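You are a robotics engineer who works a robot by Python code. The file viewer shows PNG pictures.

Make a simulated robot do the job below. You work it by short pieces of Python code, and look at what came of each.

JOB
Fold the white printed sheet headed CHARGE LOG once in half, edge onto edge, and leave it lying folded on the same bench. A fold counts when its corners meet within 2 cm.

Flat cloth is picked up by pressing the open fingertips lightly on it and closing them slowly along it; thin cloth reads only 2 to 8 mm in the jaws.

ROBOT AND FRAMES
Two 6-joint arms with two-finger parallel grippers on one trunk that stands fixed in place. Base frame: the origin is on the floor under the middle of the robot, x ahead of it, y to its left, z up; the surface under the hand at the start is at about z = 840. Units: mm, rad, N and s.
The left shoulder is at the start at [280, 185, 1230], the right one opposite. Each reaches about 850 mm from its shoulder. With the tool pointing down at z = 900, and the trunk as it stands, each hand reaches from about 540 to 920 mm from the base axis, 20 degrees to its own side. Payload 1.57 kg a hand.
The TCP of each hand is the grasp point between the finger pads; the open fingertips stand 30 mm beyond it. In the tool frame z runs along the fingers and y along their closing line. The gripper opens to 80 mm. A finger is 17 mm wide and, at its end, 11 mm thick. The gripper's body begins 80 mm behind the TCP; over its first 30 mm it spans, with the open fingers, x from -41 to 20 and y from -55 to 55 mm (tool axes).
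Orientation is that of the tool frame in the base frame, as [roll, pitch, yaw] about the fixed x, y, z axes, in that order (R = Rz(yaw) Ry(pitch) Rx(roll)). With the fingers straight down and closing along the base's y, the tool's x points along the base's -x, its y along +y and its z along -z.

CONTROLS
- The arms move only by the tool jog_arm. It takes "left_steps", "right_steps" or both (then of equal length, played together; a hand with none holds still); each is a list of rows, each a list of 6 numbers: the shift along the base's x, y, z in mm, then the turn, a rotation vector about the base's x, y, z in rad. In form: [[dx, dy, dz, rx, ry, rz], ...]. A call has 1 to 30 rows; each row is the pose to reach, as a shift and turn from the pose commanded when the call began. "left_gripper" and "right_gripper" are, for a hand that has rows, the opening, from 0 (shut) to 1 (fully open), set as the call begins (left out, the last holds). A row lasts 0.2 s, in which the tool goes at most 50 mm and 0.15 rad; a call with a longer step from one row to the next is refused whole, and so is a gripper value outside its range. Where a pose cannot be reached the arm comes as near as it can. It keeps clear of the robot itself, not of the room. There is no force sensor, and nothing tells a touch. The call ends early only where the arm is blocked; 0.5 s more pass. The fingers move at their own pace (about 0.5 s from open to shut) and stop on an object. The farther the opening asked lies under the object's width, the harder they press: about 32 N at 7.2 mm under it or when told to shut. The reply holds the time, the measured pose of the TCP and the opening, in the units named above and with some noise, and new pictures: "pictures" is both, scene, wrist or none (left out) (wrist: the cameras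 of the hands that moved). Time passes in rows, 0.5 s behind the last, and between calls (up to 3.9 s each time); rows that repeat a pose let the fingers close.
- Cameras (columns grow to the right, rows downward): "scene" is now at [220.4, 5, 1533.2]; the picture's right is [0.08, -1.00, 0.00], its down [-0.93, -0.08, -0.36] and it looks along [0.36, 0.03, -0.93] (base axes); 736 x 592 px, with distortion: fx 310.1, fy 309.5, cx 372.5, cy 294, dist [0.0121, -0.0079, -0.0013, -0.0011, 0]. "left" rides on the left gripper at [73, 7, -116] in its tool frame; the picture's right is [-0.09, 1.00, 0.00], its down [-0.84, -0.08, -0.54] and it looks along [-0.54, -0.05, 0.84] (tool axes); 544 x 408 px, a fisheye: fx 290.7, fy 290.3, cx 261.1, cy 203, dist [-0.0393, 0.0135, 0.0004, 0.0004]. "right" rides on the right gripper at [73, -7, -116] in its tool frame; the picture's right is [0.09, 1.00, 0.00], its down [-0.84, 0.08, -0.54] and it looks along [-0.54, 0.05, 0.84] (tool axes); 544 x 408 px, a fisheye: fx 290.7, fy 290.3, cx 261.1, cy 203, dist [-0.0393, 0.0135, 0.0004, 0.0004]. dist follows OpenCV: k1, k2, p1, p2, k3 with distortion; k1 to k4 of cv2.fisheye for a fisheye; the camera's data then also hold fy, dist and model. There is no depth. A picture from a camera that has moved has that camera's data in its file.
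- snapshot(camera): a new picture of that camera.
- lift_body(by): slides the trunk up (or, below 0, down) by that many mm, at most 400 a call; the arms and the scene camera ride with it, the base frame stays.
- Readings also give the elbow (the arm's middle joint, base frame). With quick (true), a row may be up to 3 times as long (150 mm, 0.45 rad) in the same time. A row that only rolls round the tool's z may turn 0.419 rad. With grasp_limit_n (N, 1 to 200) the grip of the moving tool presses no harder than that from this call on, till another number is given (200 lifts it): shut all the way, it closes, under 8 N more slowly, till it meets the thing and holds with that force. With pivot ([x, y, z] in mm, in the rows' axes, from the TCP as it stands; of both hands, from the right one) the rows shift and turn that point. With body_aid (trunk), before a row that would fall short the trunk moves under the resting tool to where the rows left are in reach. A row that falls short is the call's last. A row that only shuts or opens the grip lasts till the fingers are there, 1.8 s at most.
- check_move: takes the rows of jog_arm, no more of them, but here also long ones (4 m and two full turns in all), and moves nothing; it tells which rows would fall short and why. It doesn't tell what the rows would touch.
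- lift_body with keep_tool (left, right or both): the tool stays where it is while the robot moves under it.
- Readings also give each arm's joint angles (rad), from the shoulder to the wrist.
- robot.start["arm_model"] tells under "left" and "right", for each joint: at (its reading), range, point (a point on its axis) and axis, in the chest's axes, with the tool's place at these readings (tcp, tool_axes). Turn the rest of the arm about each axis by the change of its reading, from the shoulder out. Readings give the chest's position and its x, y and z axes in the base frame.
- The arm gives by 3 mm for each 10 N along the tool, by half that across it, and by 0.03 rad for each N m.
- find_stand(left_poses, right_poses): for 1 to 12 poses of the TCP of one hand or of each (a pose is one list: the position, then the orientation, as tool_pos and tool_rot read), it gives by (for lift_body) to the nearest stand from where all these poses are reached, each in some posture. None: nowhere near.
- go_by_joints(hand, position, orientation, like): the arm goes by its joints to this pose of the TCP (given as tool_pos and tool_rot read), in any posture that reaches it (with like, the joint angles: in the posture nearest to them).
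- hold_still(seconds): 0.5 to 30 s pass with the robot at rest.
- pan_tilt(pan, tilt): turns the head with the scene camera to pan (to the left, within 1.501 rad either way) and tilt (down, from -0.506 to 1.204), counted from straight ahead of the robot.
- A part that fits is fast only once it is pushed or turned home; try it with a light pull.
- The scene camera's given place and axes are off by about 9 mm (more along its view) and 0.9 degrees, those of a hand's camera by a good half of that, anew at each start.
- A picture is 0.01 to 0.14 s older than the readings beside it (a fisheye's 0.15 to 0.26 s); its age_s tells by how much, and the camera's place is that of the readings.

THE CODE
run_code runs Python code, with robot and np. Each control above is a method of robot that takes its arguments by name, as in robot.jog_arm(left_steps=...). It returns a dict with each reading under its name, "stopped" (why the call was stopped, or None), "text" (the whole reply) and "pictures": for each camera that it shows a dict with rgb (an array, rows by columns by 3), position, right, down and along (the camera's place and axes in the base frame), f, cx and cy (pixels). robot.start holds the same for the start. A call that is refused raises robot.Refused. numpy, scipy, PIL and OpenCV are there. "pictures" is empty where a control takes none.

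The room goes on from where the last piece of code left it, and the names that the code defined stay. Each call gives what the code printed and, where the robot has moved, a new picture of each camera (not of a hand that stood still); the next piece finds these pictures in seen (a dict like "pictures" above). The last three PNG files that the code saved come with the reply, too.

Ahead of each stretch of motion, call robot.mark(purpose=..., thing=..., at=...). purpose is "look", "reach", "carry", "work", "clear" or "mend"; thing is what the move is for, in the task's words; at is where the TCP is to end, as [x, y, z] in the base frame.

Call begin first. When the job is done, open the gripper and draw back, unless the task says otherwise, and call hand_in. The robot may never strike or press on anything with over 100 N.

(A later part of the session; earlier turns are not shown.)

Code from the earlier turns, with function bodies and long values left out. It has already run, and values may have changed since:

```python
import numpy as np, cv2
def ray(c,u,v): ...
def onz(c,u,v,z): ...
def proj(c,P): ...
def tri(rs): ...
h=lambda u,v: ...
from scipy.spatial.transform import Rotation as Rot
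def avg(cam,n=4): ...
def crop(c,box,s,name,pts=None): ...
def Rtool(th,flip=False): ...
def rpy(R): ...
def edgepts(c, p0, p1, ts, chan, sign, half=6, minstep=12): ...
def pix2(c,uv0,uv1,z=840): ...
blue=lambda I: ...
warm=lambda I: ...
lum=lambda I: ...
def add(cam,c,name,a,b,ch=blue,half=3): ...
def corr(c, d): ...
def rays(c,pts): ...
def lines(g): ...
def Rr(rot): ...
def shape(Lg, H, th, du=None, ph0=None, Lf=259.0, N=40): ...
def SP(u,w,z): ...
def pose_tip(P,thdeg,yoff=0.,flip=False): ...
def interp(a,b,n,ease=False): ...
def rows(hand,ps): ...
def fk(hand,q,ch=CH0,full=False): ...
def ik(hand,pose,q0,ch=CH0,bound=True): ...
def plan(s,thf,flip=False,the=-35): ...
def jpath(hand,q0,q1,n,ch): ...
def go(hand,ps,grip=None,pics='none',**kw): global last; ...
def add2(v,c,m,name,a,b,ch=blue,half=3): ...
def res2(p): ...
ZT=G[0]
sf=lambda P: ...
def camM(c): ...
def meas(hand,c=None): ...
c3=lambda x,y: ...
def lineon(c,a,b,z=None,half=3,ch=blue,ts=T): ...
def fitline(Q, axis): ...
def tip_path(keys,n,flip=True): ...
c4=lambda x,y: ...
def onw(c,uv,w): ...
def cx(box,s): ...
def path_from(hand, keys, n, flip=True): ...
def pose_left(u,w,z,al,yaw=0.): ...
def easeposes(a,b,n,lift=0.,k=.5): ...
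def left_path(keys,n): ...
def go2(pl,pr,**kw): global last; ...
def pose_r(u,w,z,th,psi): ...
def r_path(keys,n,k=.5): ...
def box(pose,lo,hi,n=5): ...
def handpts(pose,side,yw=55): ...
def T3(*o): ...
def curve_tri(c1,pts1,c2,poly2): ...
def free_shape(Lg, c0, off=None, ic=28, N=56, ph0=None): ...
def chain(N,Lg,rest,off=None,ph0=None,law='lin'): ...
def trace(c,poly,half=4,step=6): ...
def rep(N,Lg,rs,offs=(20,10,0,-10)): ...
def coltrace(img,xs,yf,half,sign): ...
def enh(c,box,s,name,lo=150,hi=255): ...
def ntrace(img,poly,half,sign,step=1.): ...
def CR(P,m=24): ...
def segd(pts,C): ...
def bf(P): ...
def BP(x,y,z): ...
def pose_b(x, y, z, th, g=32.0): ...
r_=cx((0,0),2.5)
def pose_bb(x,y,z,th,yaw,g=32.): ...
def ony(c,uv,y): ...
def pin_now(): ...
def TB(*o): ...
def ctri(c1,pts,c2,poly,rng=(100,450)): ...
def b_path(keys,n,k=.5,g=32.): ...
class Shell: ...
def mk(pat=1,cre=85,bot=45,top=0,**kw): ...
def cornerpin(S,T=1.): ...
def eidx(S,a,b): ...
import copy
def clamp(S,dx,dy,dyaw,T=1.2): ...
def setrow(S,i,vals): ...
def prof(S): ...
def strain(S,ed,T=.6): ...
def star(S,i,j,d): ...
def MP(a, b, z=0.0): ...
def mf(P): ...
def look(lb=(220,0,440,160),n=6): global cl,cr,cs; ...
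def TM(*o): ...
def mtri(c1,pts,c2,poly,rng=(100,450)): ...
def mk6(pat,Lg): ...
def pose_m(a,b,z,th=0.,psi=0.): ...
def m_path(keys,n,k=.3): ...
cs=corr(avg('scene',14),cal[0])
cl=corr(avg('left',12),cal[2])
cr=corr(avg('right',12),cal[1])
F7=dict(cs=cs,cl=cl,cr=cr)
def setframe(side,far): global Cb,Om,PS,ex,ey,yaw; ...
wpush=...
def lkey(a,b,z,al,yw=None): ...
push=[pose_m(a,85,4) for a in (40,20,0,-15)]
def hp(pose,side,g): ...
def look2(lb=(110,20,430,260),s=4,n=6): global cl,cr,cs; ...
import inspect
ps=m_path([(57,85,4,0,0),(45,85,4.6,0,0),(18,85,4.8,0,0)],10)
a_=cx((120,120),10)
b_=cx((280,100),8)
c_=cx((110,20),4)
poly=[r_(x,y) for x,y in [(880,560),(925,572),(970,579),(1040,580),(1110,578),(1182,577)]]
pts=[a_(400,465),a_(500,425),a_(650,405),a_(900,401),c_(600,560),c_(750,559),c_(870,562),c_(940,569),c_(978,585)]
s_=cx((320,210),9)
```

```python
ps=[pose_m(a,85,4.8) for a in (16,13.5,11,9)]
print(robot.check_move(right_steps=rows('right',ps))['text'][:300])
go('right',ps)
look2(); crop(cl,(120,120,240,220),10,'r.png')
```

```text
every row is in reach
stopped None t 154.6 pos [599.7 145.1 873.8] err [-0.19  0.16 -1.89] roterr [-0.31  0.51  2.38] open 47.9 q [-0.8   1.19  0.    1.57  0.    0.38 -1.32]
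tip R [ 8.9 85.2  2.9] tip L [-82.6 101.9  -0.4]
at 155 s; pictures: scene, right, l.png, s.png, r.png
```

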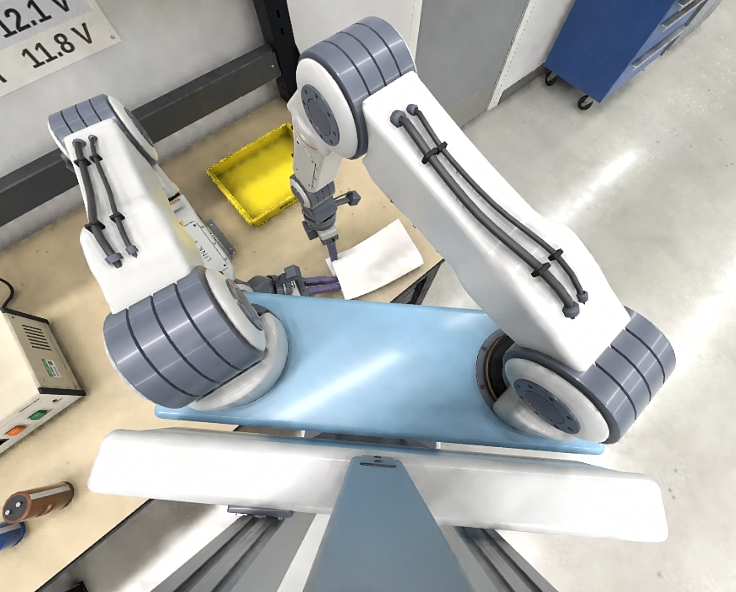

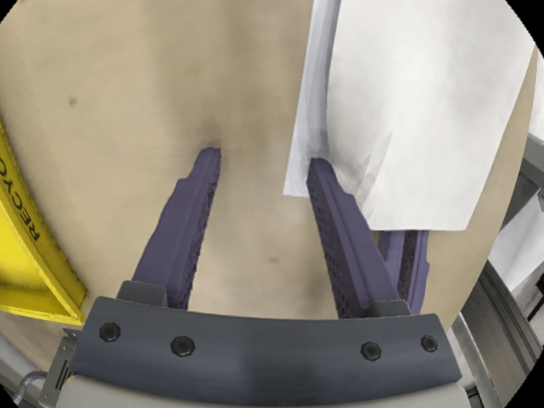

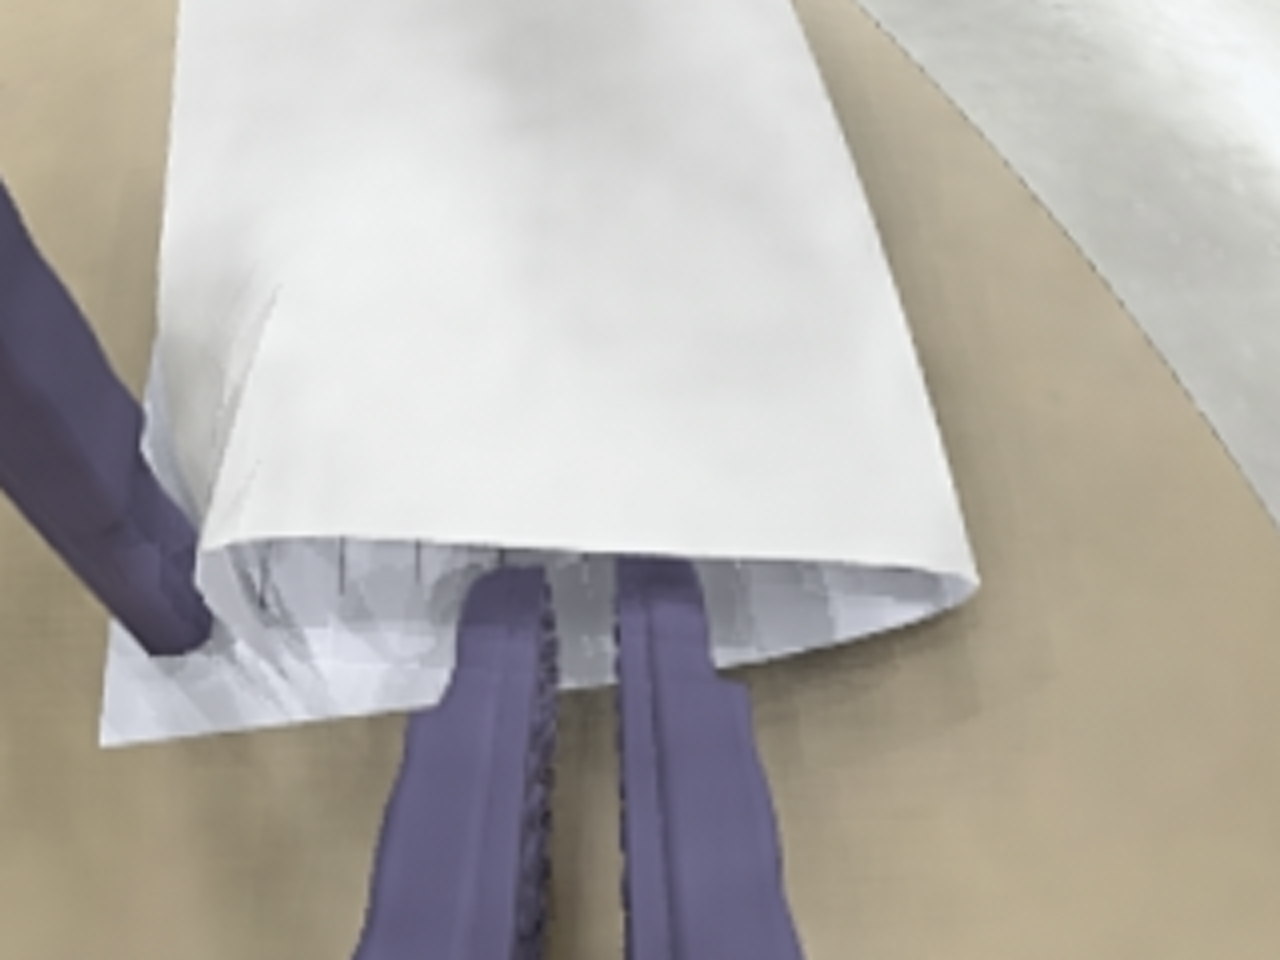

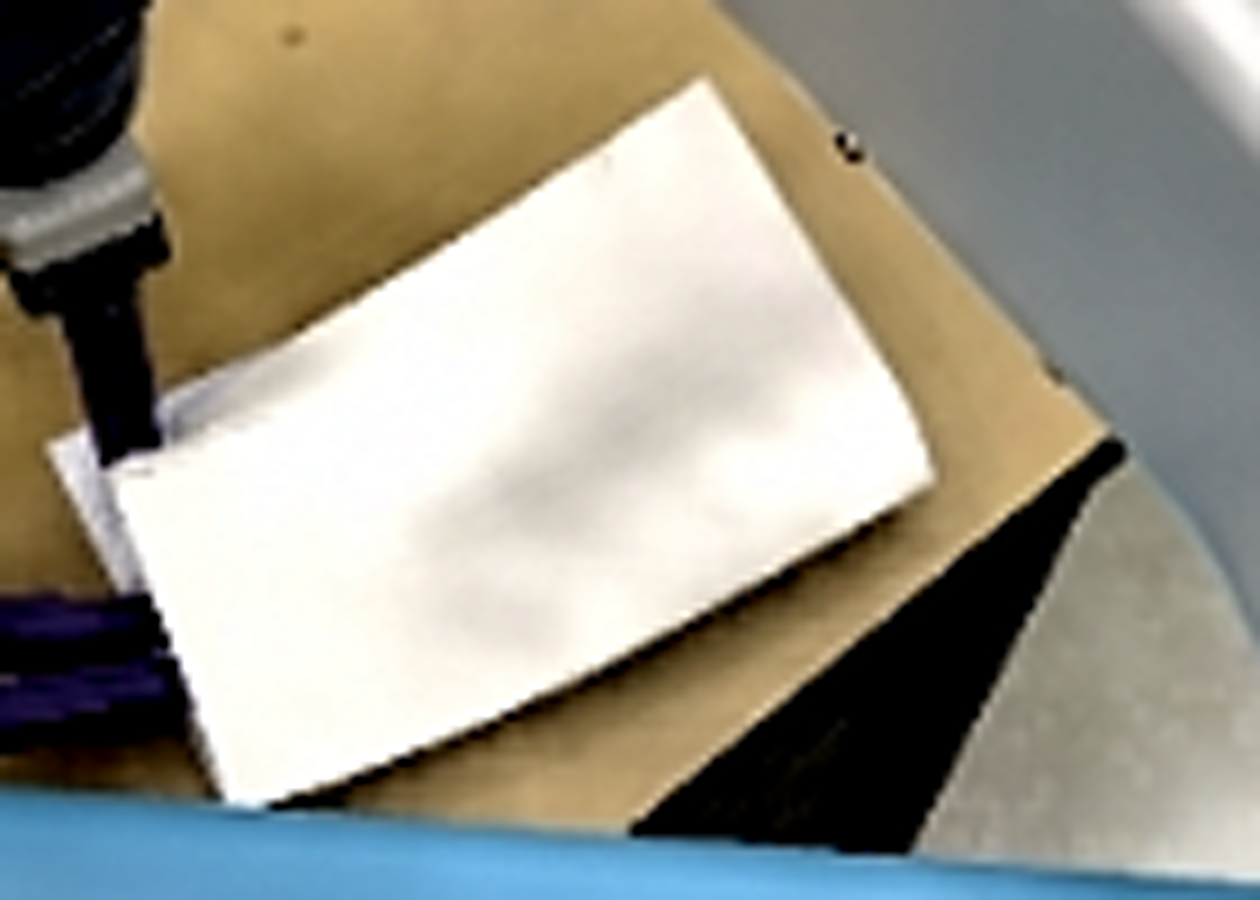

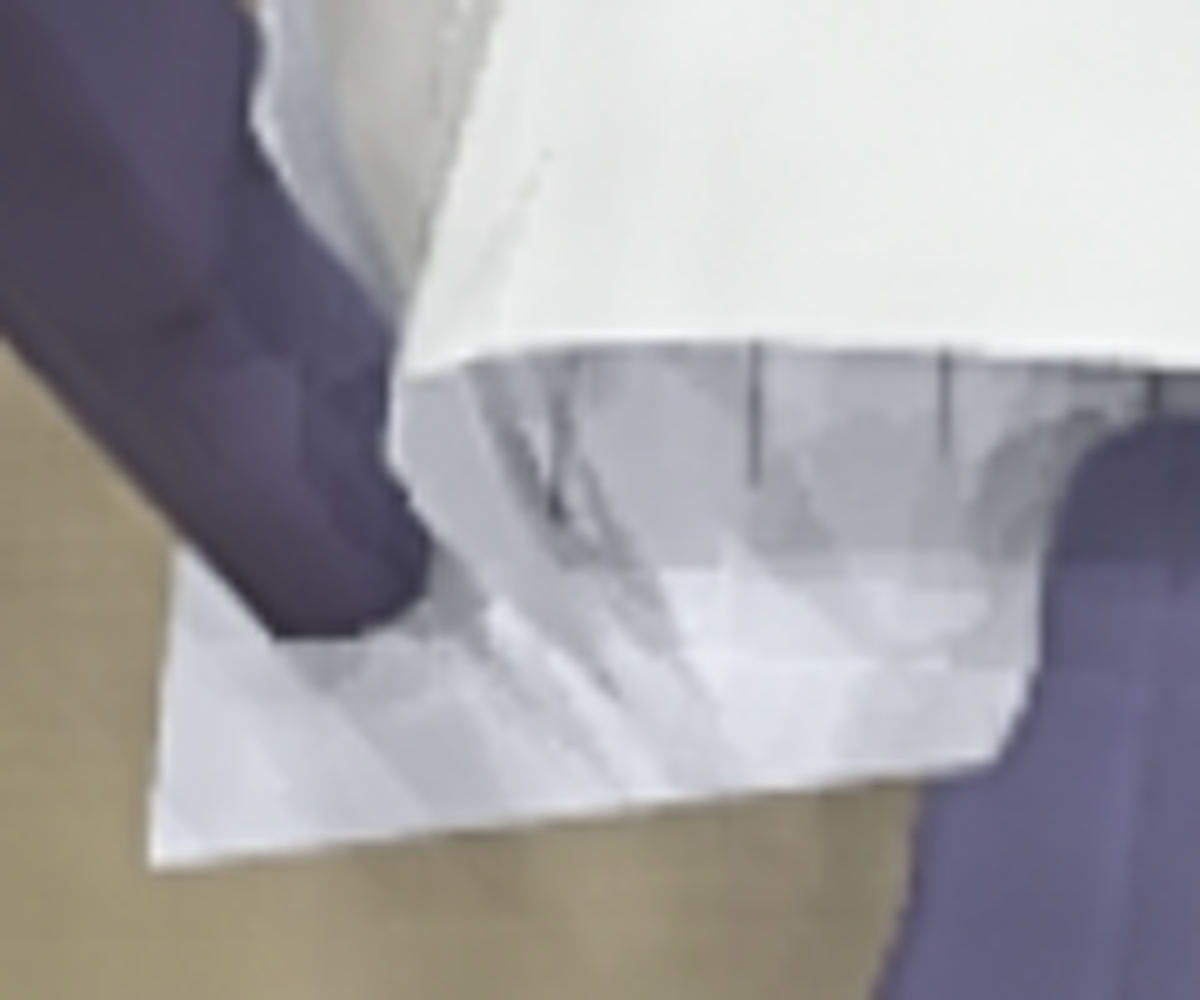

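```python
for z in (1,3,6): print(z, mf(onz(cl,*a_(492,605),ZT+z)).round(1))
print(TM((cl,a_(410,378)),(cs,s_(110,477))))
ps=m_path([(9,85,4.8,0,0),(30,85,5.5,0,0),(50,85,7,0,0),(62,85,12,0,0)],12)
print(robot.check_move(right_steps=rows('right',ps))['text'][:300])
robot.mark(purpose='clear',thing='CHARGE LOG sheet',at=[float(x) for x in ps[-1][0]])
go('right',ps)
look2()
```

```text
1 [-27.7  92.    1. ]
3 [-28.5  93.1   3. ]
6 [-29.8  94.8   6. ]
(array([-35.7,  95.4,  31.8]), [0.8, 0.8])
every row is in reach
stopped None t 157.3 pos [643.7 171.1 882.8] err [-1.47 -1.38 -0.09] roterr [-1.35  2.21  2.38] open 47.8 q [-0.78  1.26  0.    1.31  0.    0.57 -1.35]
tip R [59.9 84.6 11.9] tip L [-82.6 101.9  -0.4]
at 157 s; pictures: scene, right, r.png, l.png, s.png
```

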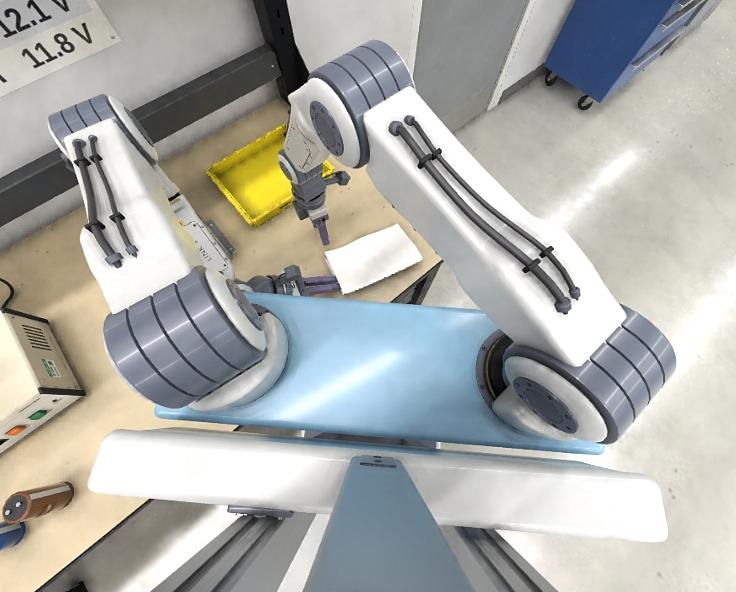

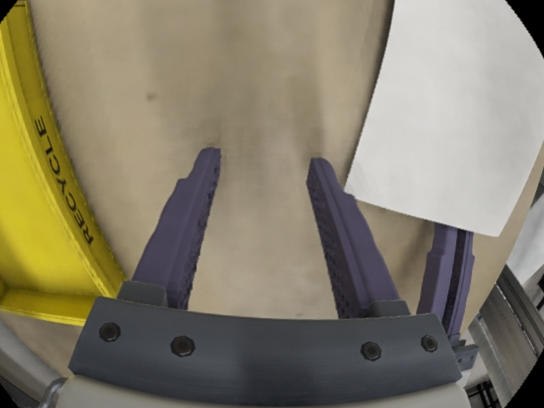

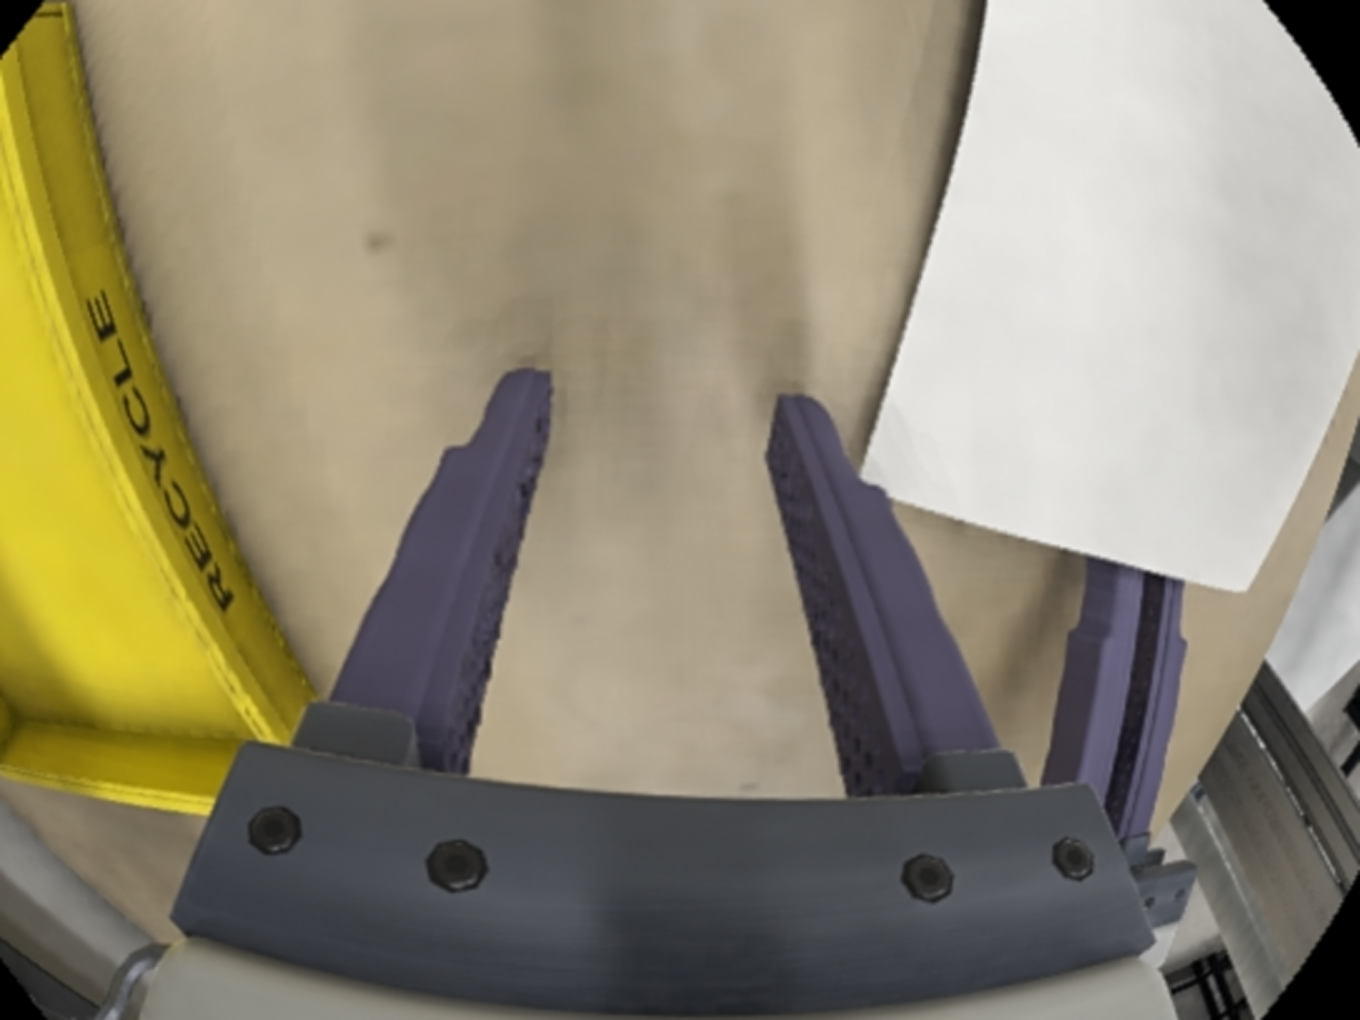

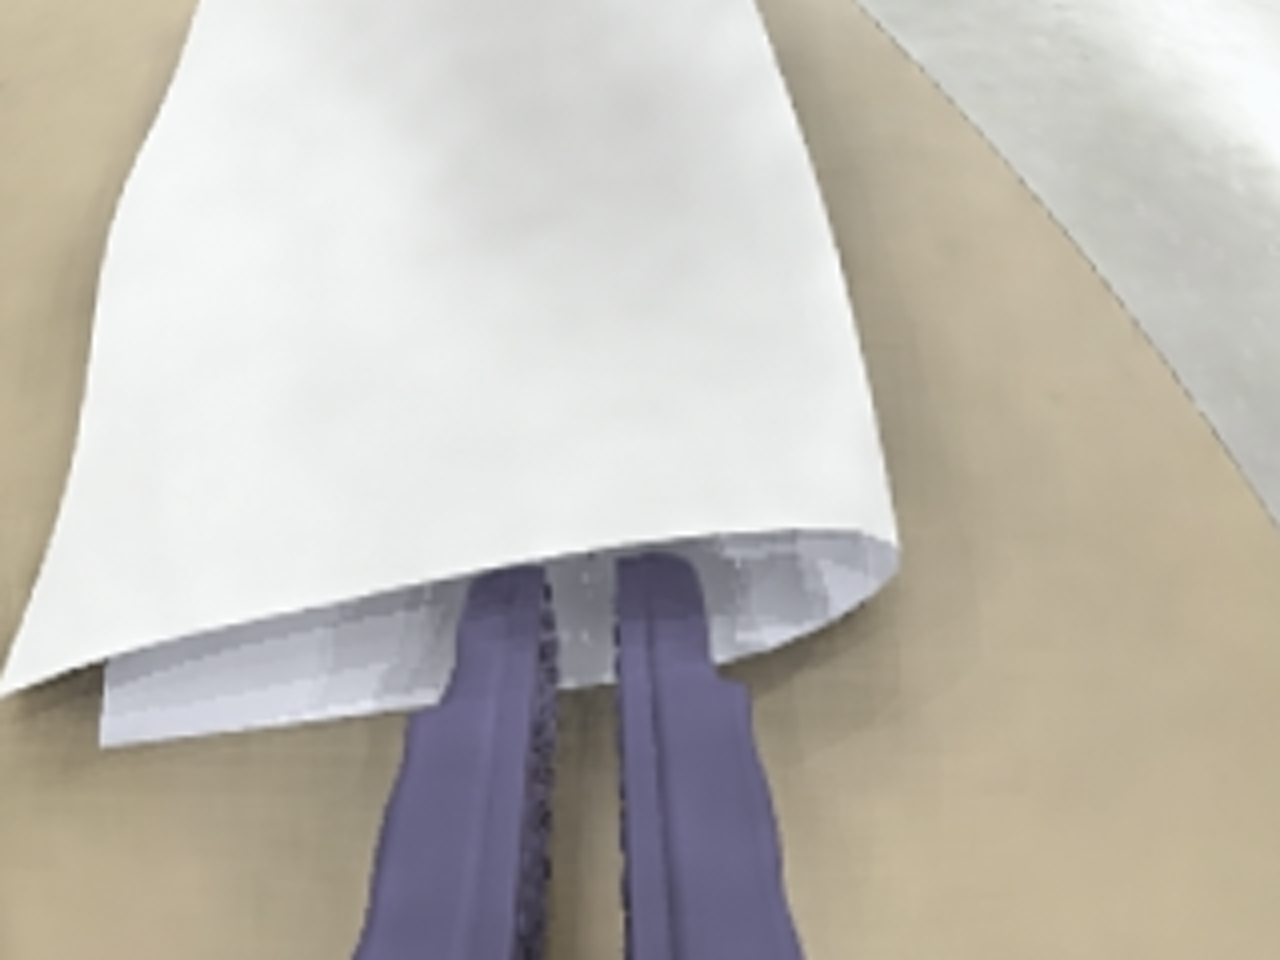

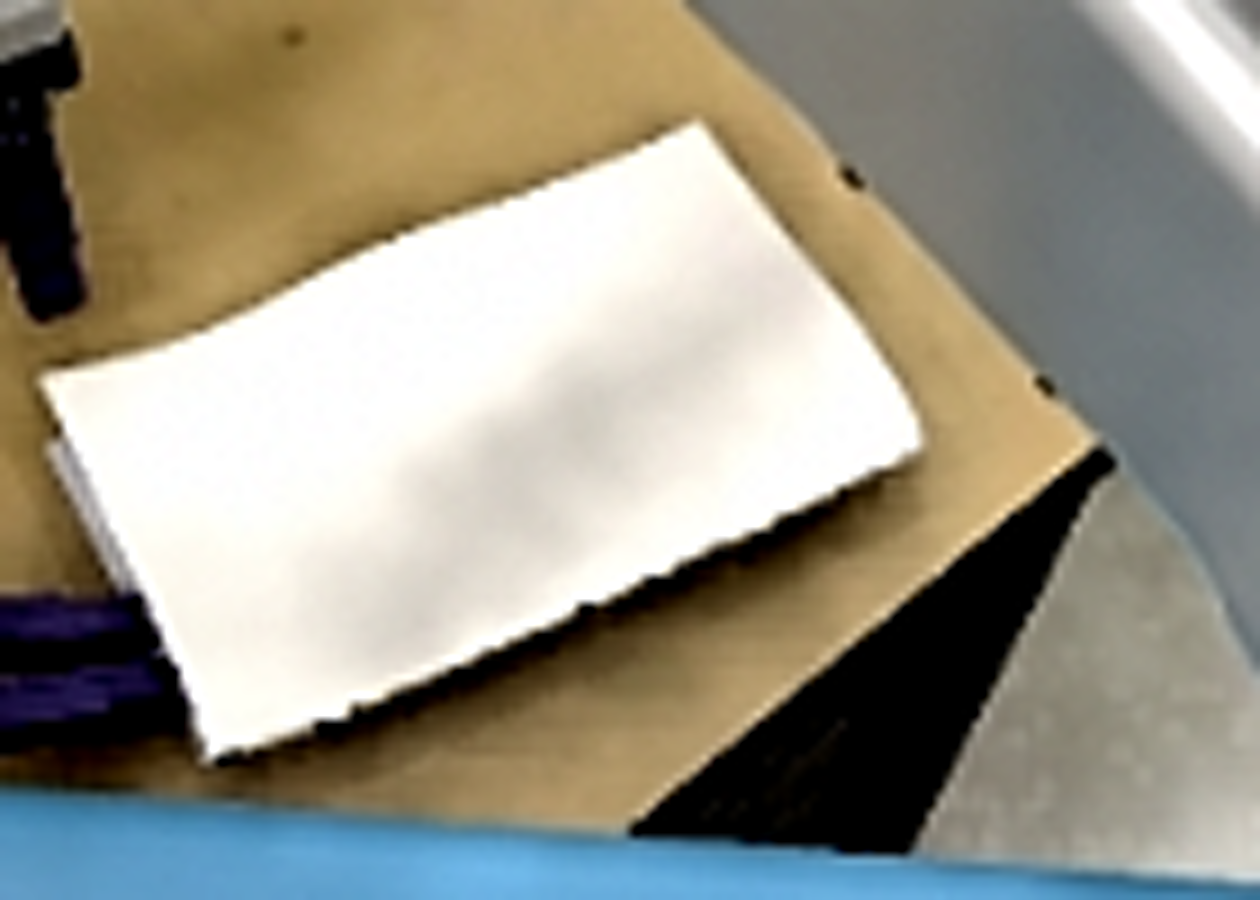

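```python
import time
t0=time.time()
for pat in (0,1):
    S0=mk6(pat,65); S0.show('base%d'%pat)
    for phi in (25,45,70):
        S=copy.deepcopy(S0); S.th0[np.where(S.rowh(7))[0][0]]=np.radians(phi); S.run(.8); S.show(' set%d'%phi); prof(S)
print(time.time()-t0)
```

```text
base0 gapL [ 23. -14.   2.] gapR [  4. -12.   7.] far z [2. 1. 6. 8. 3. 1. 7.] crease z [35. 34. 32. 30. 27. 25. 22.] max 35.0
   turnL [1, 69, 107, 8, 1, 0] turnR [1, 37, 122, 19, -3, -2] v 0.2
 set25 gapL [ 24. -14.   5.] gapR [  3. -12.   7.] far z [5. 1. 5. 8. 3. 1. 7.] crease z [35. 34. 32. 30. 27. 25. 22.] max 35.0
   turnL [1, 69, 107, 8, 1, 4] turnR [1, 37, 122, 19, -3, -2] v 0.2
   topL z [35. 29. 21. 14.  5.] mid [30. 31. 24. 16.  8.] topR z [22. 29. 23. 15.  7.] span 136.0 136.0
 set45 gapL [ 24. -14.   6.] gapR [  3. -12.   7.] far z [6. 1. 5. 8. 3. 1. 7.] crease z [35. 34. 32. 30. 27. 25. 22.] max 35.0
   turnL [1, 69, 107, 8, 0, 6] turnR [1, 37, 122, 19, -3, -2] v 0.2
   topL z [35. 29. 20. 16.  6.] mid [30. 31. 24. 16.  8.] topR z [22. 29. 23. 15.  7.] span 136.0 136.0
 set70 gapL [ 24. -15.   8.] gapR [  3. -12.   7.] far z [8. 1. 5. 7. 3. 1. 7.] crease z [35. 34. 32. 30. 27. 25. 22.] max 35.0
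   turnL [1, 69, 107, 8, 0, 8] turnR [1, 36, 122, 19, -3, -2] v 0.2
   topL z [35. 29. 20. 17.  8.] mid [30. 31. 24. 16.  7.] topR z [22. 29. 23. 15.  7.] span 137.0 136.0
base1 gapL [12.  1.  7.] gapR [13.  2.  2.] far z [7. 1. 4. 9. 6. 1. 2.] crease z [28. 29. 29. 30. 31. 31. 32.] max 33.0
   turnL [0, 56, 115, 20, -3, -2] turnR [3, 53, 123, 12, 2, 0] v 0.6
 set25 gapL [11.  1.  5.] gapR [13.  3.  2.] far z [5. 1. 4. 9. 6. 1. 2.] crease z [28. 29. 30. 30. 31. 31. 32.] max 33.0
   turnL [0, 56, 115, 19, -3, 2] turnR [3, 53, 122, 12, 2, 0] v 0.4
   topL z [28. 33. 26. 17.  5.] mid [30. 33. 26. 18.  9.] topR z [32. 29. 21. 12.  2.] span 135.0 136.0
 set45 gapL [11.  1.  4.] gapR [13.  3.  2.] far z [4. 1. 4. 9. 6. 1. 2.] crease z [28. 29. 30. 30. 31. 31. 32.] max 33.0
   turnL [0, 56, 115, 19, -4, 4] turnR [3, 53, 122, 12, 2, 0] v 0.4
   topL z [28. 33. 26. 17.  4.] mid [30. 33. 26. 18.  9.] topR z [32. 29. 21. 12.  2.] span 135.0 136.0
 set70 gapL [10.  2.  3.] gapR [13.  3.  2.] far z [3. 1. 4. 9. 6. 1. 2.] crease z [28. 29. 30. 30. 31. 31. 32.] max 33.0
   turnL [0, 56, 115, 19, -4, 6] turnR [3, 53, 122, 12, 2, 0] v 0.5
   topL z [28. 33. 26. 17.  3.] mid [30. 33. 26. 18.  9.] topR z [32. 29. 21. 12.  2.] span 135.0 136.0
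3.053392171859741
at 157 s; pictures: none, as the robot has not moved
```

```python
def flip(S0):
    S=copy.deepcopy(S0); x=S.x.copy(); x[:,1]*=-1; x[:,2]*=-1
    # level: rotate so that the old top lies low
    X=x.reshape(S.nu+1,S.nw+1,3); d=X[-1].mean(0)-X[S.nu//2+2].mean(0); an=np.arctan2(d[2],d[0])
    x=x@Rot.from_rotvec([0,an,0]).as_matrix().T; x[:,2]-=x[:,2].min()-2; S.x=x; S.v*=0; S.run(1.5); return S
t0=time.time()
for pat,vals in ((0,[40,38,33,25,20,20]),(1,[75,70,50,5,0,0])):
  for Lg in (55,65,80):
    S0=mk6(pat,Lg); setrow(S0,3,vals); S0.run(1.); S0.show('base p%d Lg%d'%(pat,Lg))
    S=flip(S0); S.show('  flipped'); print('   flat half far z',S.x.reshape(9,7,3)[0,:,2].round())
    if Lg==65:
      for v in ([30,30,0,0,0,0],[30,30,20,10,0,0],[20]*6):
        S=copy.deepcopy(S0); setrow(S,5,v); S.run(1.); S.show('  row5 %s'%v)
print(time.time()-t0)
```

```text
base p0 Lg55 gapL [ 18. -11.   2.] gapR [  3. -10.   6.] far z [1. 1. 4. 5. 1. 1. 6.] crease z [34. 32. 30. 27. 25. 22. 19.] max 34.0
   turnL [0, 62, 118, 4, -2, -1] turnR [0, 32, 129, 18, -4, -3] v 1.0
  flipped gapL [21. 11.  1.] gapR [ 4. 10.  1.] far z [1. 5. 1. 1. 3. 5. 1.] crease z [-0.  1.  3.  5.  7.  9. 11.] max 30.0
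   turnL [6, 66, 120, 0, 1, 0] turnR [0, 38, 135, 12, -2, -1] v 0.1
   flat half far z [-0. -0. -0. -0. -0. -0. -0.]
base p0 Lg65 gapL [ 21. -14.   2.] gapR [  2. -12.   6.] far z [2. 1. 6. 8. 3. 1. 6.] crease z [36. 33. 31. 29. 26. 23. 20.] max 36.0
   turnL [2, 64, 110, 8, 1, 0] turnR [0, 33, 123, 21, -2, -2] v 0.6
  flipped gapL [24. 13.  1.] gapR [ 5. 11.  1.] far z [1. 5. 2. 1. 4. 6. 1.] crease z [ 0.  2.  5.  7. 10. 13. 16.] max 32.0
   turnL [11, 65, 115, 1, 1, 1] turnR [4, 40, 125, 16, -2, -2] v 0.0
   flat half far z [-0. -0. -0. -0. -0. -0. -0.]
  row5 [30, 30, 0, 0, 0, 0] gapL [ 17. -12.   4.] gapR [  1. -10.   6.] far z [4. 1. 6. 8. 3. 1. 6.] crease z [34. 32. 30. 27. 25. 22. 19.] max 36.0
   turnL [1, 60, 105, 24, 0, 0] turnR [0, 31, 124, 23, -2, -2] v 0.7
  row5 [30, 30, 20, 10, 0, 0] gapL [ 14. -11.   4.] gapR [ -0. -10.   6.] far z [4. 1. 5. 7. 3. 1. 6.] crease z [33. 31. 29. 26. 24. 21. 18.] max 37.0
   turnL [1, 58, 105, 29, 1, 0] turnR [0, 30, 122, 27, -1, -2] v 0.5
  row5 [20, 20, 20, 20, 20, 20] gapL [ 13. -12.   3.] gapR [ -4. -10.   7.] far z [3. 1. 6. 8. 3. 1. 7.] crease z [32. 29. 27. 25. 22. 20. 17.] max 36.0
   turnL [0, 54, 108, 26, 1, 0] turnR [0, 28, 116, 38, -3, -2] v 0.4
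base p0 Lg80 gapL [ 22. -15.   4.] gapR [  3. -13.   7.] far z [ 4.  1.  7. 10.  5.  1.  7.] crease z [39. 36. 34. 31. 28. 24. 21.] max 39.0
   turnL [6, 61, 105, 12, 2, 1] turnR [0, 36, 119, 22, -1, -2] v 0.3
  flipped gapL [ 24.  14. -10.] gapR [ 7. 13.  1.] far z [2. 7. 3. 1. 4. 7. 1.] crease z [ 2.  5.  7. 10. 13. 15. 18.] max 36.0
   turnL [12, 61, 107, 6, 2, 1] turnR [7, 40, 117, 19, -2, -3] v 0.0
   flat half far z [12. 10.  9.  6.  4.  2. -0.]
base p1 Lg55 gapL [11.  0.  8.] gapR [11.  1.  1.] far z [7. 1. 1. 4. 3. 1. 1.] crease z [28. 28. 28. 28. 28. 28. 28.] max 32.0
   turnL [-1, 54, 119, 19, -3, -3] turnR [0, 51, 132, 7, -4, -1] v 0.4
  flipped gapL [15. -1.  1.] gapR [15. -1.  1.] far z [1. 5. 3. 1. 1. 5. 1.] crease z [ 8.  7.  6.  4.  3.  1. -0.] max 33.0
   turnL [-7, 67, 123, 9, -2, -1] turnR [15, 46, 134, 0, 1, 0] v 0.2
   flat half far z [-0. -0. -0. -0. -0. -0. -0.]
base p1 Lg65 gapL [13.  0.  7.] gapR [13.  2.  2.] far z [7. 1. 4. 9. 6. 1. 2.] crease z [29. 30. 31. 32. 33. 34. 35.] max 35.0
   turnL [-1, 59, 112, 19, -3, -2] turnR [7, 49, 124, 12, 2, 0] v 0.7
  flipped gapL [17. -2.  1.] gapR [17. -2. -1.] far z [1. 6. 4. 1. 2. 5. 1.] crease z [13. 11.  9.  7.  5.  3.  1.] max 38.0
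   turnL [-3, 69, 114, 15, -3, -2] turnR [18, 44, 128, 3, 1, 1] v 0.2
   flat half far z [-0. -0. -0. -0.  1.  2.  3.]
  row5 [30, 30, 0, 0, 0, 0] gapL [11. -0.  7.] gapR [11.  2.  2.] far z [ 7.  1.  4. 10.  7.  1.  1.] crease z [29. 30. 30. 31. 31. 32. 32.] max 39.0
   turnL [-1, 60, 105, 33, -5, -2] turnR [5, 48, 125, 14, 2, 0] v 1.1
  row5 [30, 30, 20, 10, 0, 0] gapL [8. 0. 8.] gapR [9. 2. 2.] far z [8. 1. 4. 9. 6. 1. 1.] crease z [29. 29. 29. 29. 29. 29. 30.] max 41.0
   turnL [-1, 57, 104, 37, -5, -2] turnR [4, 46, 125, 17, 2, 0] v 1.0
  row5 [20, 20, 20, 20, 20, 20] gapL [ 8. -2.  8.] gapR [ 6. -0.  2.] far z [8. 1. 3. 8. 6. 1. 2.] crease z [28. 28. 28. 28. 28. 28. 27.] max 40.0
   turnL [-1, 56, 106, 34, -3, -2] turnR [3, 44, 121, 30, 2, 0] v 1.0
base p1 Lg80 gapL [19.  1.  6.] gapR [17.  3.  4.] far z [ 6.  1.  5. 11.  7.  1.  4.] crease z [32. 35. 37. 39. 42. 44. 47.] max 47.0
   turnL [-1, 67, 104, 17, -2, -2] turnR [19, 44, 117, 13, 2, 0] v 0.3
  flipped gapL [18. -3.  1.] gapR [ 17.  -4. -16.] far z [1. 7. 5. 1. 2. 7. 2.] crease z [14. 13. 11. 10.  8.  6.  4.] max 41.0
   turnL [-2, 70, 108, 17, -2, -3] turnR [19, 40, 120, 9, 2, 1] v 0.0
   flat half far z [-0.  1.  3.  7. 11. 15. 18.]
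14.395685911178589
at 157 s; pictures: none, as the robot has not moved
```

```python
crop(cl,(90,130,190,220),12,'a.png'); crop(cr,(320,130,400,230),12,'b.png'); crop(cl,(60,0,400,230),4,'c.png')
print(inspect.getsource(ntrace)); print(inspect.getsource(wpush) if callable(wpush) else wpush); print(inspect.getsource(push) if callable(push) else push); print(F7 if not isinstance(F7,(tuple,list,dict)) else type(F7))
```

```text
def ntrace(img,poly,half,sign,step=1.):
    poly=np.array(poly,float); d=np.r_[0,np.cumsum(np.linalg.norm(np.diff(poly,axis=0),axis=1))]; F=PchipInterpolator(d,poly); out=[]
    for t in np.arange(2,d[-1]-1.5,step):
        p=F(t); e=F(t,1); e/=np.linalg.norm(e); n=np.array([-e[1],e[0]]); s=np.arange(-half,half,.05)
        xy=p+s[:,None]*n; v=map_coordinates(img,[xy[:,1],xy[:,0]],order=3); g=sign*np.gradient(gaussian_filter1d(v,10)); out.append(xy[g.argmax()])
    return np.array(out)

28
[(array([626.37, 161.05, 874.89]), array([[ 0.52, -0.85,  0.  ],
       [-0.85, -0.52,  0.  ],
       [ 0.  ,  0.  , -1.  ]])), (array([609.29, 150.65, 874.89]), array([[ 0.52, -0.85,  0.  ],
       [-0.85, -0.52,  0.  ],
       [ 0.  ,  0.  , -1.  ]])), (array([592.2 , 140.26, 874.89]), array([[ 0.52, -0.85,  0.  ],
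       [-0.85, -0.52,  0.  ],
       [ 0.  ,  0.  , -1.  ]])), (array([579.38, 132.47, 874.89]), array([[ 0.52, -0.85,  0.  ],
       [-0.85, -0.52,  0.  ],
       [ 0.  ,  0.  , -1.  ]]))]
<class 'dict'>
at 157 s; pictures: a.png, b.png, c.png
```

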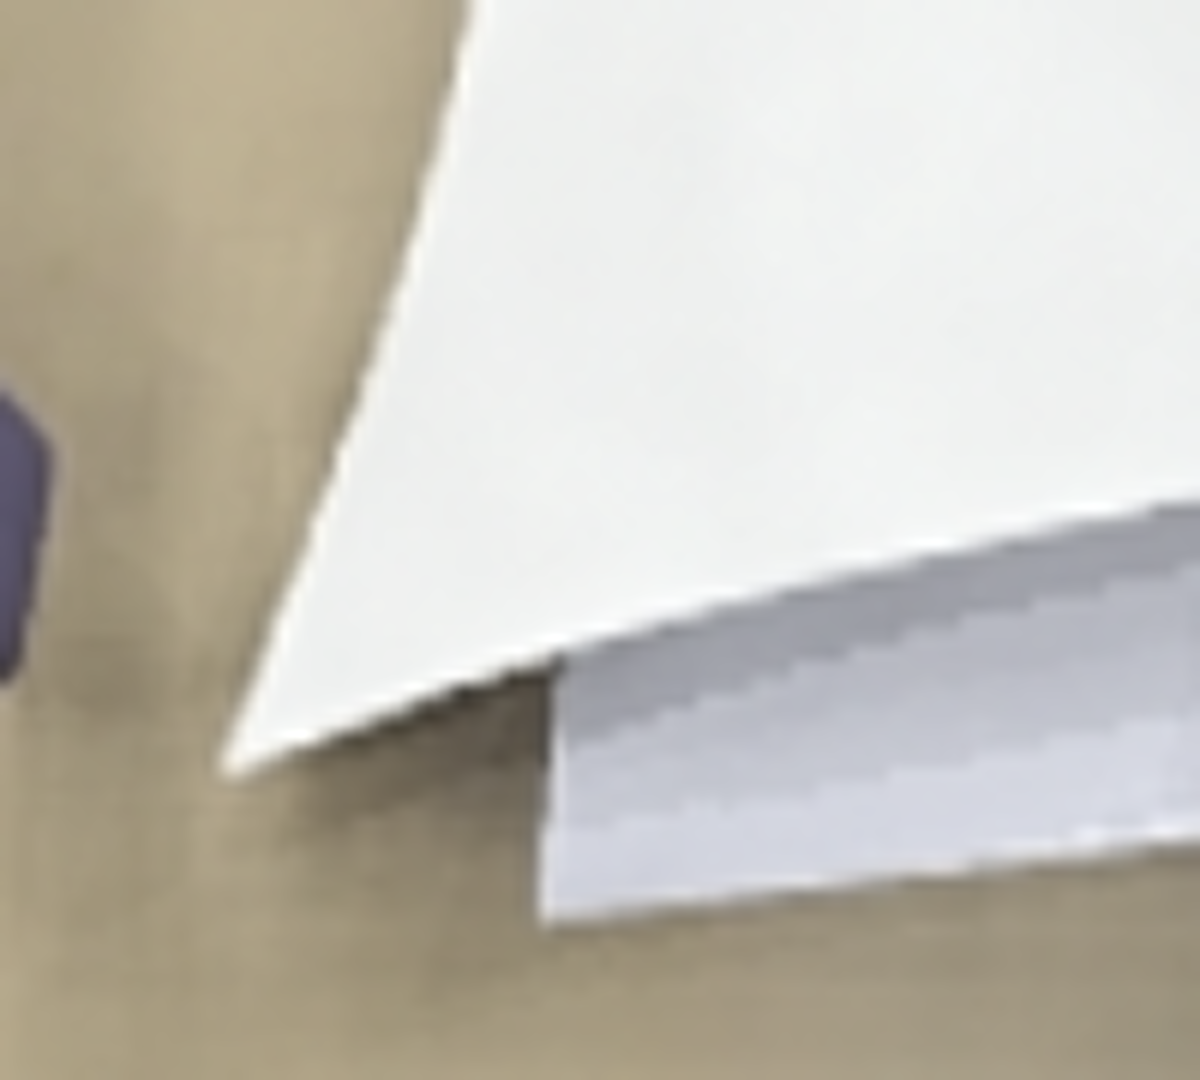

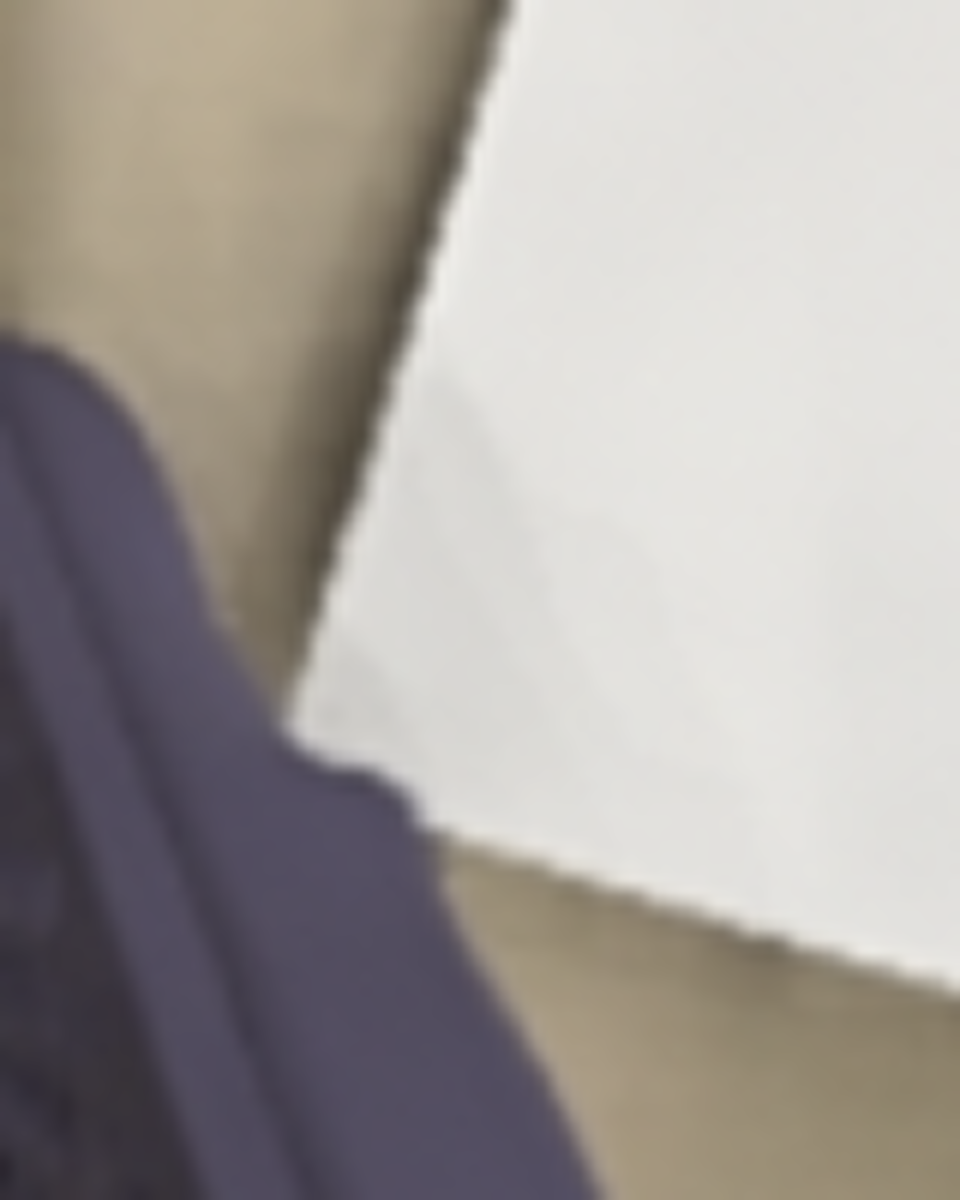

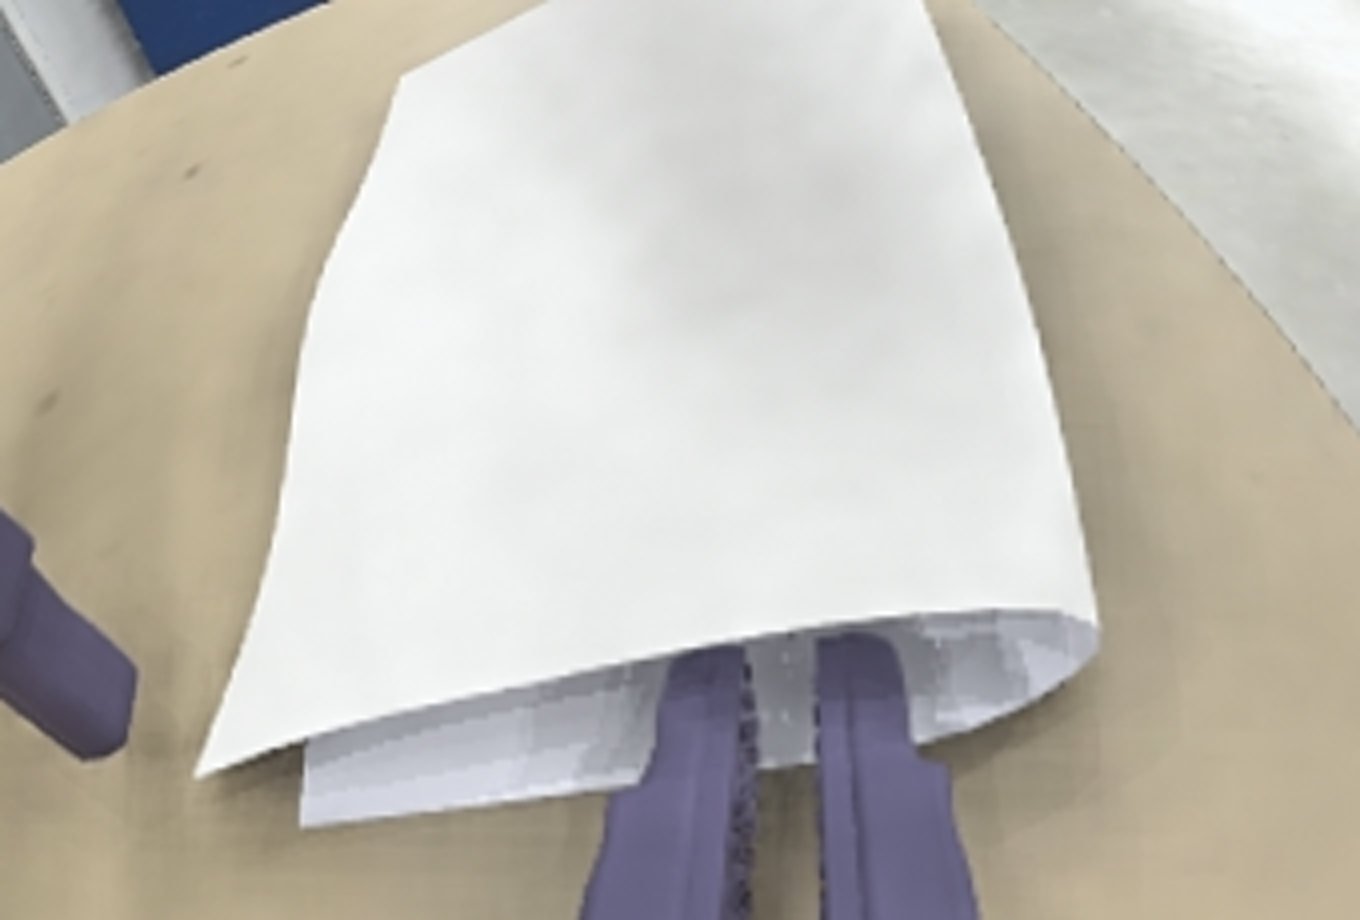

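```python
a_=cx((90,130),12); b_=cx((320,130),12); c_=cx((60,0),4)
print('B',TM((cl,a_(217,781)),(cr,b_(274,778))),TM((cl,a_(217,781)),(cs,s_(37,374))),TM((cl,a_(217,781)),(cr,b_(274,778)),(cs,s_(37,374))))
print('C',mf(onz(cl,*a_(540,924),ZT)).round(1),TM((cl,a_(540,924)),(cs,s_(47,443))))
print('A',TM((cl,c_(400,76)),(cs,s_(697,120))))
print('crease L',TM((cl,c_(1098,628)),(cr,r_(1246,592))),TM((cl,c_(1098,628)),(cs,s_(207,765))))
poly=[b_(274,778),r_(890,502),r_(1080,552),r_(1170,574),r_(1246,592)]
print('side',mtri(cl,[c_(305,739),c_(450,703),c_(600,669),c_(750,637),c_(880,616),c_(1000,607),c_(1060,610)],cr,poly))
poly=[s_(*p) for p in [(37,374),(130,355),(215,325),(300,285),(400,237),(500,200),(600,160),(697,120)]]
print('head',mtri(cl,[c_(*p) for p in [(225,700),(255,610),(275,530),(290,440),(303,345),(325,265),(355,200),(380,140)]],cs,poly))
print({k:(type(v)) for k,v in F7.items()})
```

```text
B (array([ 11.3, 100.6,  10.5]), [0.3, 0.3]) (array([15.6, 98. ,  5.4]), [0.3, 0.3]) (array([11.9, 99.7, 11.1]), [1.2, 0.5, 1.4])
C [ -3.8 106.5   0. ] (array([  0.2, 103.5,  -6.4]), [0.3, 0.3])
A (array([   5.5, -112.7,    4.4]), [0.0, 0.0])
crease L (array([-122.1,  108.9,   35.1]), [1.2, 1.2]) (array([-123.1,  106.9,   28.8]), [0.6, 0.6])
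side [[-14.5, 102.0, 19.5], [-39.3, 102.9, 24.5], [-61.0, 103.8, 29.0], [-80.3, 104.4, 32.6], [-95.9, 105.2, 35.1], [-109.9, 106.3, 36.0], [-117.0, 107.5, 35.8]]
head [[15.5, 79.4, -1.7], [14.2, 58.7, -5.1], [13.7, 39.4, -6.3], [13.1, 17.9, -3.9], [5.5, 6.7, 11.0], [6.7, -21.3, 9.2], [8.7, -56.1, 1.9], [10.9, -93.9, -4.5]]
{'cs': <class 'dict'>, 'cl': <class 'dict'>, 'cr': <class 'dict'>}
at 157 s; pictures: none, as the robot has not moved
```

```python
def mk7(pat,Lg,law,ke,cre=80,vals=None,val=30,rid=25):
    S=mk(pat,cre=cre,bot=40,Lg=Lg,ke=ke,law=law); setrow(S,3,vals)
    top=S.row[S.Hn[:,0]]>=6
    S.th0[S.colh(1)&top]=-np.radians(val); S.th0[S.colh(5)&top]=-np.radians(val); S.th0[S.colh(3)&top]=np.radians(rid); S.run(1.5); return S
def side(S):
    x=S.x.reshape(9,7,3); o=x[0,0]; return (x[2:,0]-o*[1,1,0]).round().astype(int).tolist()
def simpush(S0,end=-14,stick=True):
    S=copy.deepcopy(S0); w1=S.wt(70,6); w2=S.wt(89,6); wp=S.wt(279.39,17)
    p1=w1@S.x; p2=w2@S.x; p1[2]=0; p2[2]=0; p=wp@S.x; c=S.x[0,0]
    S.run(2.,pins=lambda t:[(w1,p1,(1,1,1)),(w2,p2,(1,1,1)),(wp,np.array([p[0]+(c+end-p[0])*min(1,t*1.2),p[1],p[2]+(2.5-p[2])*min(1,3*t)]),(1,0,1 if stick else 0))]); return S
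t0=time.time()
for pat in (0,1):
  for law in ('lin','sin'):
    for ke in (2e6,3e4):
      S0=mk7(pat,62,law,ke,vals=[40,38,33,25,20,20] if pat==0 else [62,58,45,15,10,10]); S0.show('p%d %s %g'%(pat,law,ke))
      S=simpush(S0); print('     push',side(S),'A',S.x[-1].round())
print(time.time()-t0)
```

```text
p0 lin 2e+06 gapL [ 17. -12.   2.] gapR [  2. -10.   6.] far z [2. 1. 6. 8. 3. 1. 6.] crease z [33. 31. 29. 27. 24. 22. 19.] max 33.0
   turnL [1, 60, 115, 9, 1, 0] turnR [0, 32, 125, 21, -2, -2] v 0.3
     push [[-70, -1, 0], [-105, -1, 0], [-133, -2, 20], [-106, -3, 43], [-71, -3, 43], [-42, -1, 24], [-15, 0, 2]] A [  -5. -106.    3.]
p0 lin 30000 gapL [ 18. -12.   3.] gapR [  1. -11.   7.] far z [3. 1. 5. 8. 3. 1. 7.] crease z [33. 31. 29. 27. 24. 21. 18.] max 33.0
   turnL [0, 61, 115, 10, 0, -4] turnR [0, 31, 124, 20, 0, -4] v 0.4
     push [[-70, -1, 0], [-105, -1, 0], [-132, -2, 22], [-104, -3, 42], [-69, -4, 44], [-39, -3, 27], [-15, -2, 2]] A [  -4. -107.    5.]
p0 sin 2e+06 gapL [ 16. -11.   2.] gapR [ 2. -9.  6.] far z [2. 1. 5. 8. 3. 1. 6.] crease z [33. 31. 29. 26. 24. 21. 19.] max 33.0
   turnL [0, 58, 117, 9, 1, 0] turnR [0, 31, 128, 20, -3, -2] v 0.3
     push [[-70, -1, 0], [-105, -1, 0], [-134, -2, 20], [-107, -3, 42], [-72, -2, 42], [-43, -1, 23], [-15, 0, 2]] A [  -5. -106.    3.]
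p0 sin 30000 gapL [ 17. -12.   3.] gapR [  1. -10.   7.] far z [2. 1. 5. 8. 3. 1. 7.] crease z [32. 30. 28. 26. 24. 21. 17.] max 32.0
   turnL [0, 60, 118, 9, 0, -4] turnR [0, 30, 127, 18, 0, -4] v 0.4
     push [[-70, -1, 0], [-105, -1, 0], [-133, -2, 21], [-105, -3, 42], [-70, -3, 43], [-40, -2, 27], [-15, -1, 2]] A [  -3. -107.    5.]
p1 lin 2e+06 gapL [11.  1.  7.] gapR [12.  2.  2.] far z [7. 1. 3. 8. 6. 1. 1.] crease z [28. 28. 29. 29. 29. 29. 30.] max 33.0
   turnL [0, 54, 117, 19, -3, -2] turnR [1, 54, 125, 11, 2, 0] v 0.3
     push [[-70, 0, 0], [-105, 0, 0], [-136, 0, 15], [-110, 2, 38], [-76, 5, 38], [-44, 8, 22], [-15, 11, 4]] A [  8. -95.   1.]
p1 lin 30000 gapL [12.  1.  8.] gapR [13.  2.  2.] far z [8. 1. 3. 8. 5. 1. 2.] crease z [28. 28. 28. 29. 29. 30. 32.] max 34.0
   turnL [0, 55, 115, 17, 0, -4] turnR [3, 51, 125, 12, 0, -4] v 0.5
     push [[-70, 0, 0], [-105, 0, 0], [-136, 0, 16], [-110, 2, 39], [-75, 4, 39], [-44, 8, 24], [-15, 12, 4]] A [  9. -95.   1.]
p1 sin 2e+06 gapL [11.  1.  7.] gapR [12.  2.  2.] far z [7. 1. 3. 8. 5. 1. 1.] crease z [28. 28. 28. 29. 29. 29. 29.] max 32.0
   turnL [0, 54, 118, 18, -3, -2] turnR [1, 54, 126, 10, 1, 0] v 0.2
     push [[-70, 0, 0], [-105, 0, 0], [-136, 0, 15], [-111, 2, 38], [-76, 5, 37], [-45, 8, 22], [-15, 11, 4]] A [  7. -95.   1.]
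p1 sin 30000 gapL [12.  0.  8.] gapR [12.  2.  2.] far z [8. 1. 3. 8. 5. 1. 2.] crease z [28. 28. 28. 28. 29. 29. 31.] max 33.0
   turnL [0, 55, 117, 16, 0, -4] turnR [1, 52, 127, 11, 0, -5] v 0.4
     push [[-70, 0, 0], [-105, 0, 0], [-136, 0, 16], [-110, 2, 39], [-75, 4, 38], [-44, 8, 23], [-15, 12, 4]] A [  8. -95.   1.]
12.35438585281372
at 157 s; pictures: none, as the robot has not moved
```

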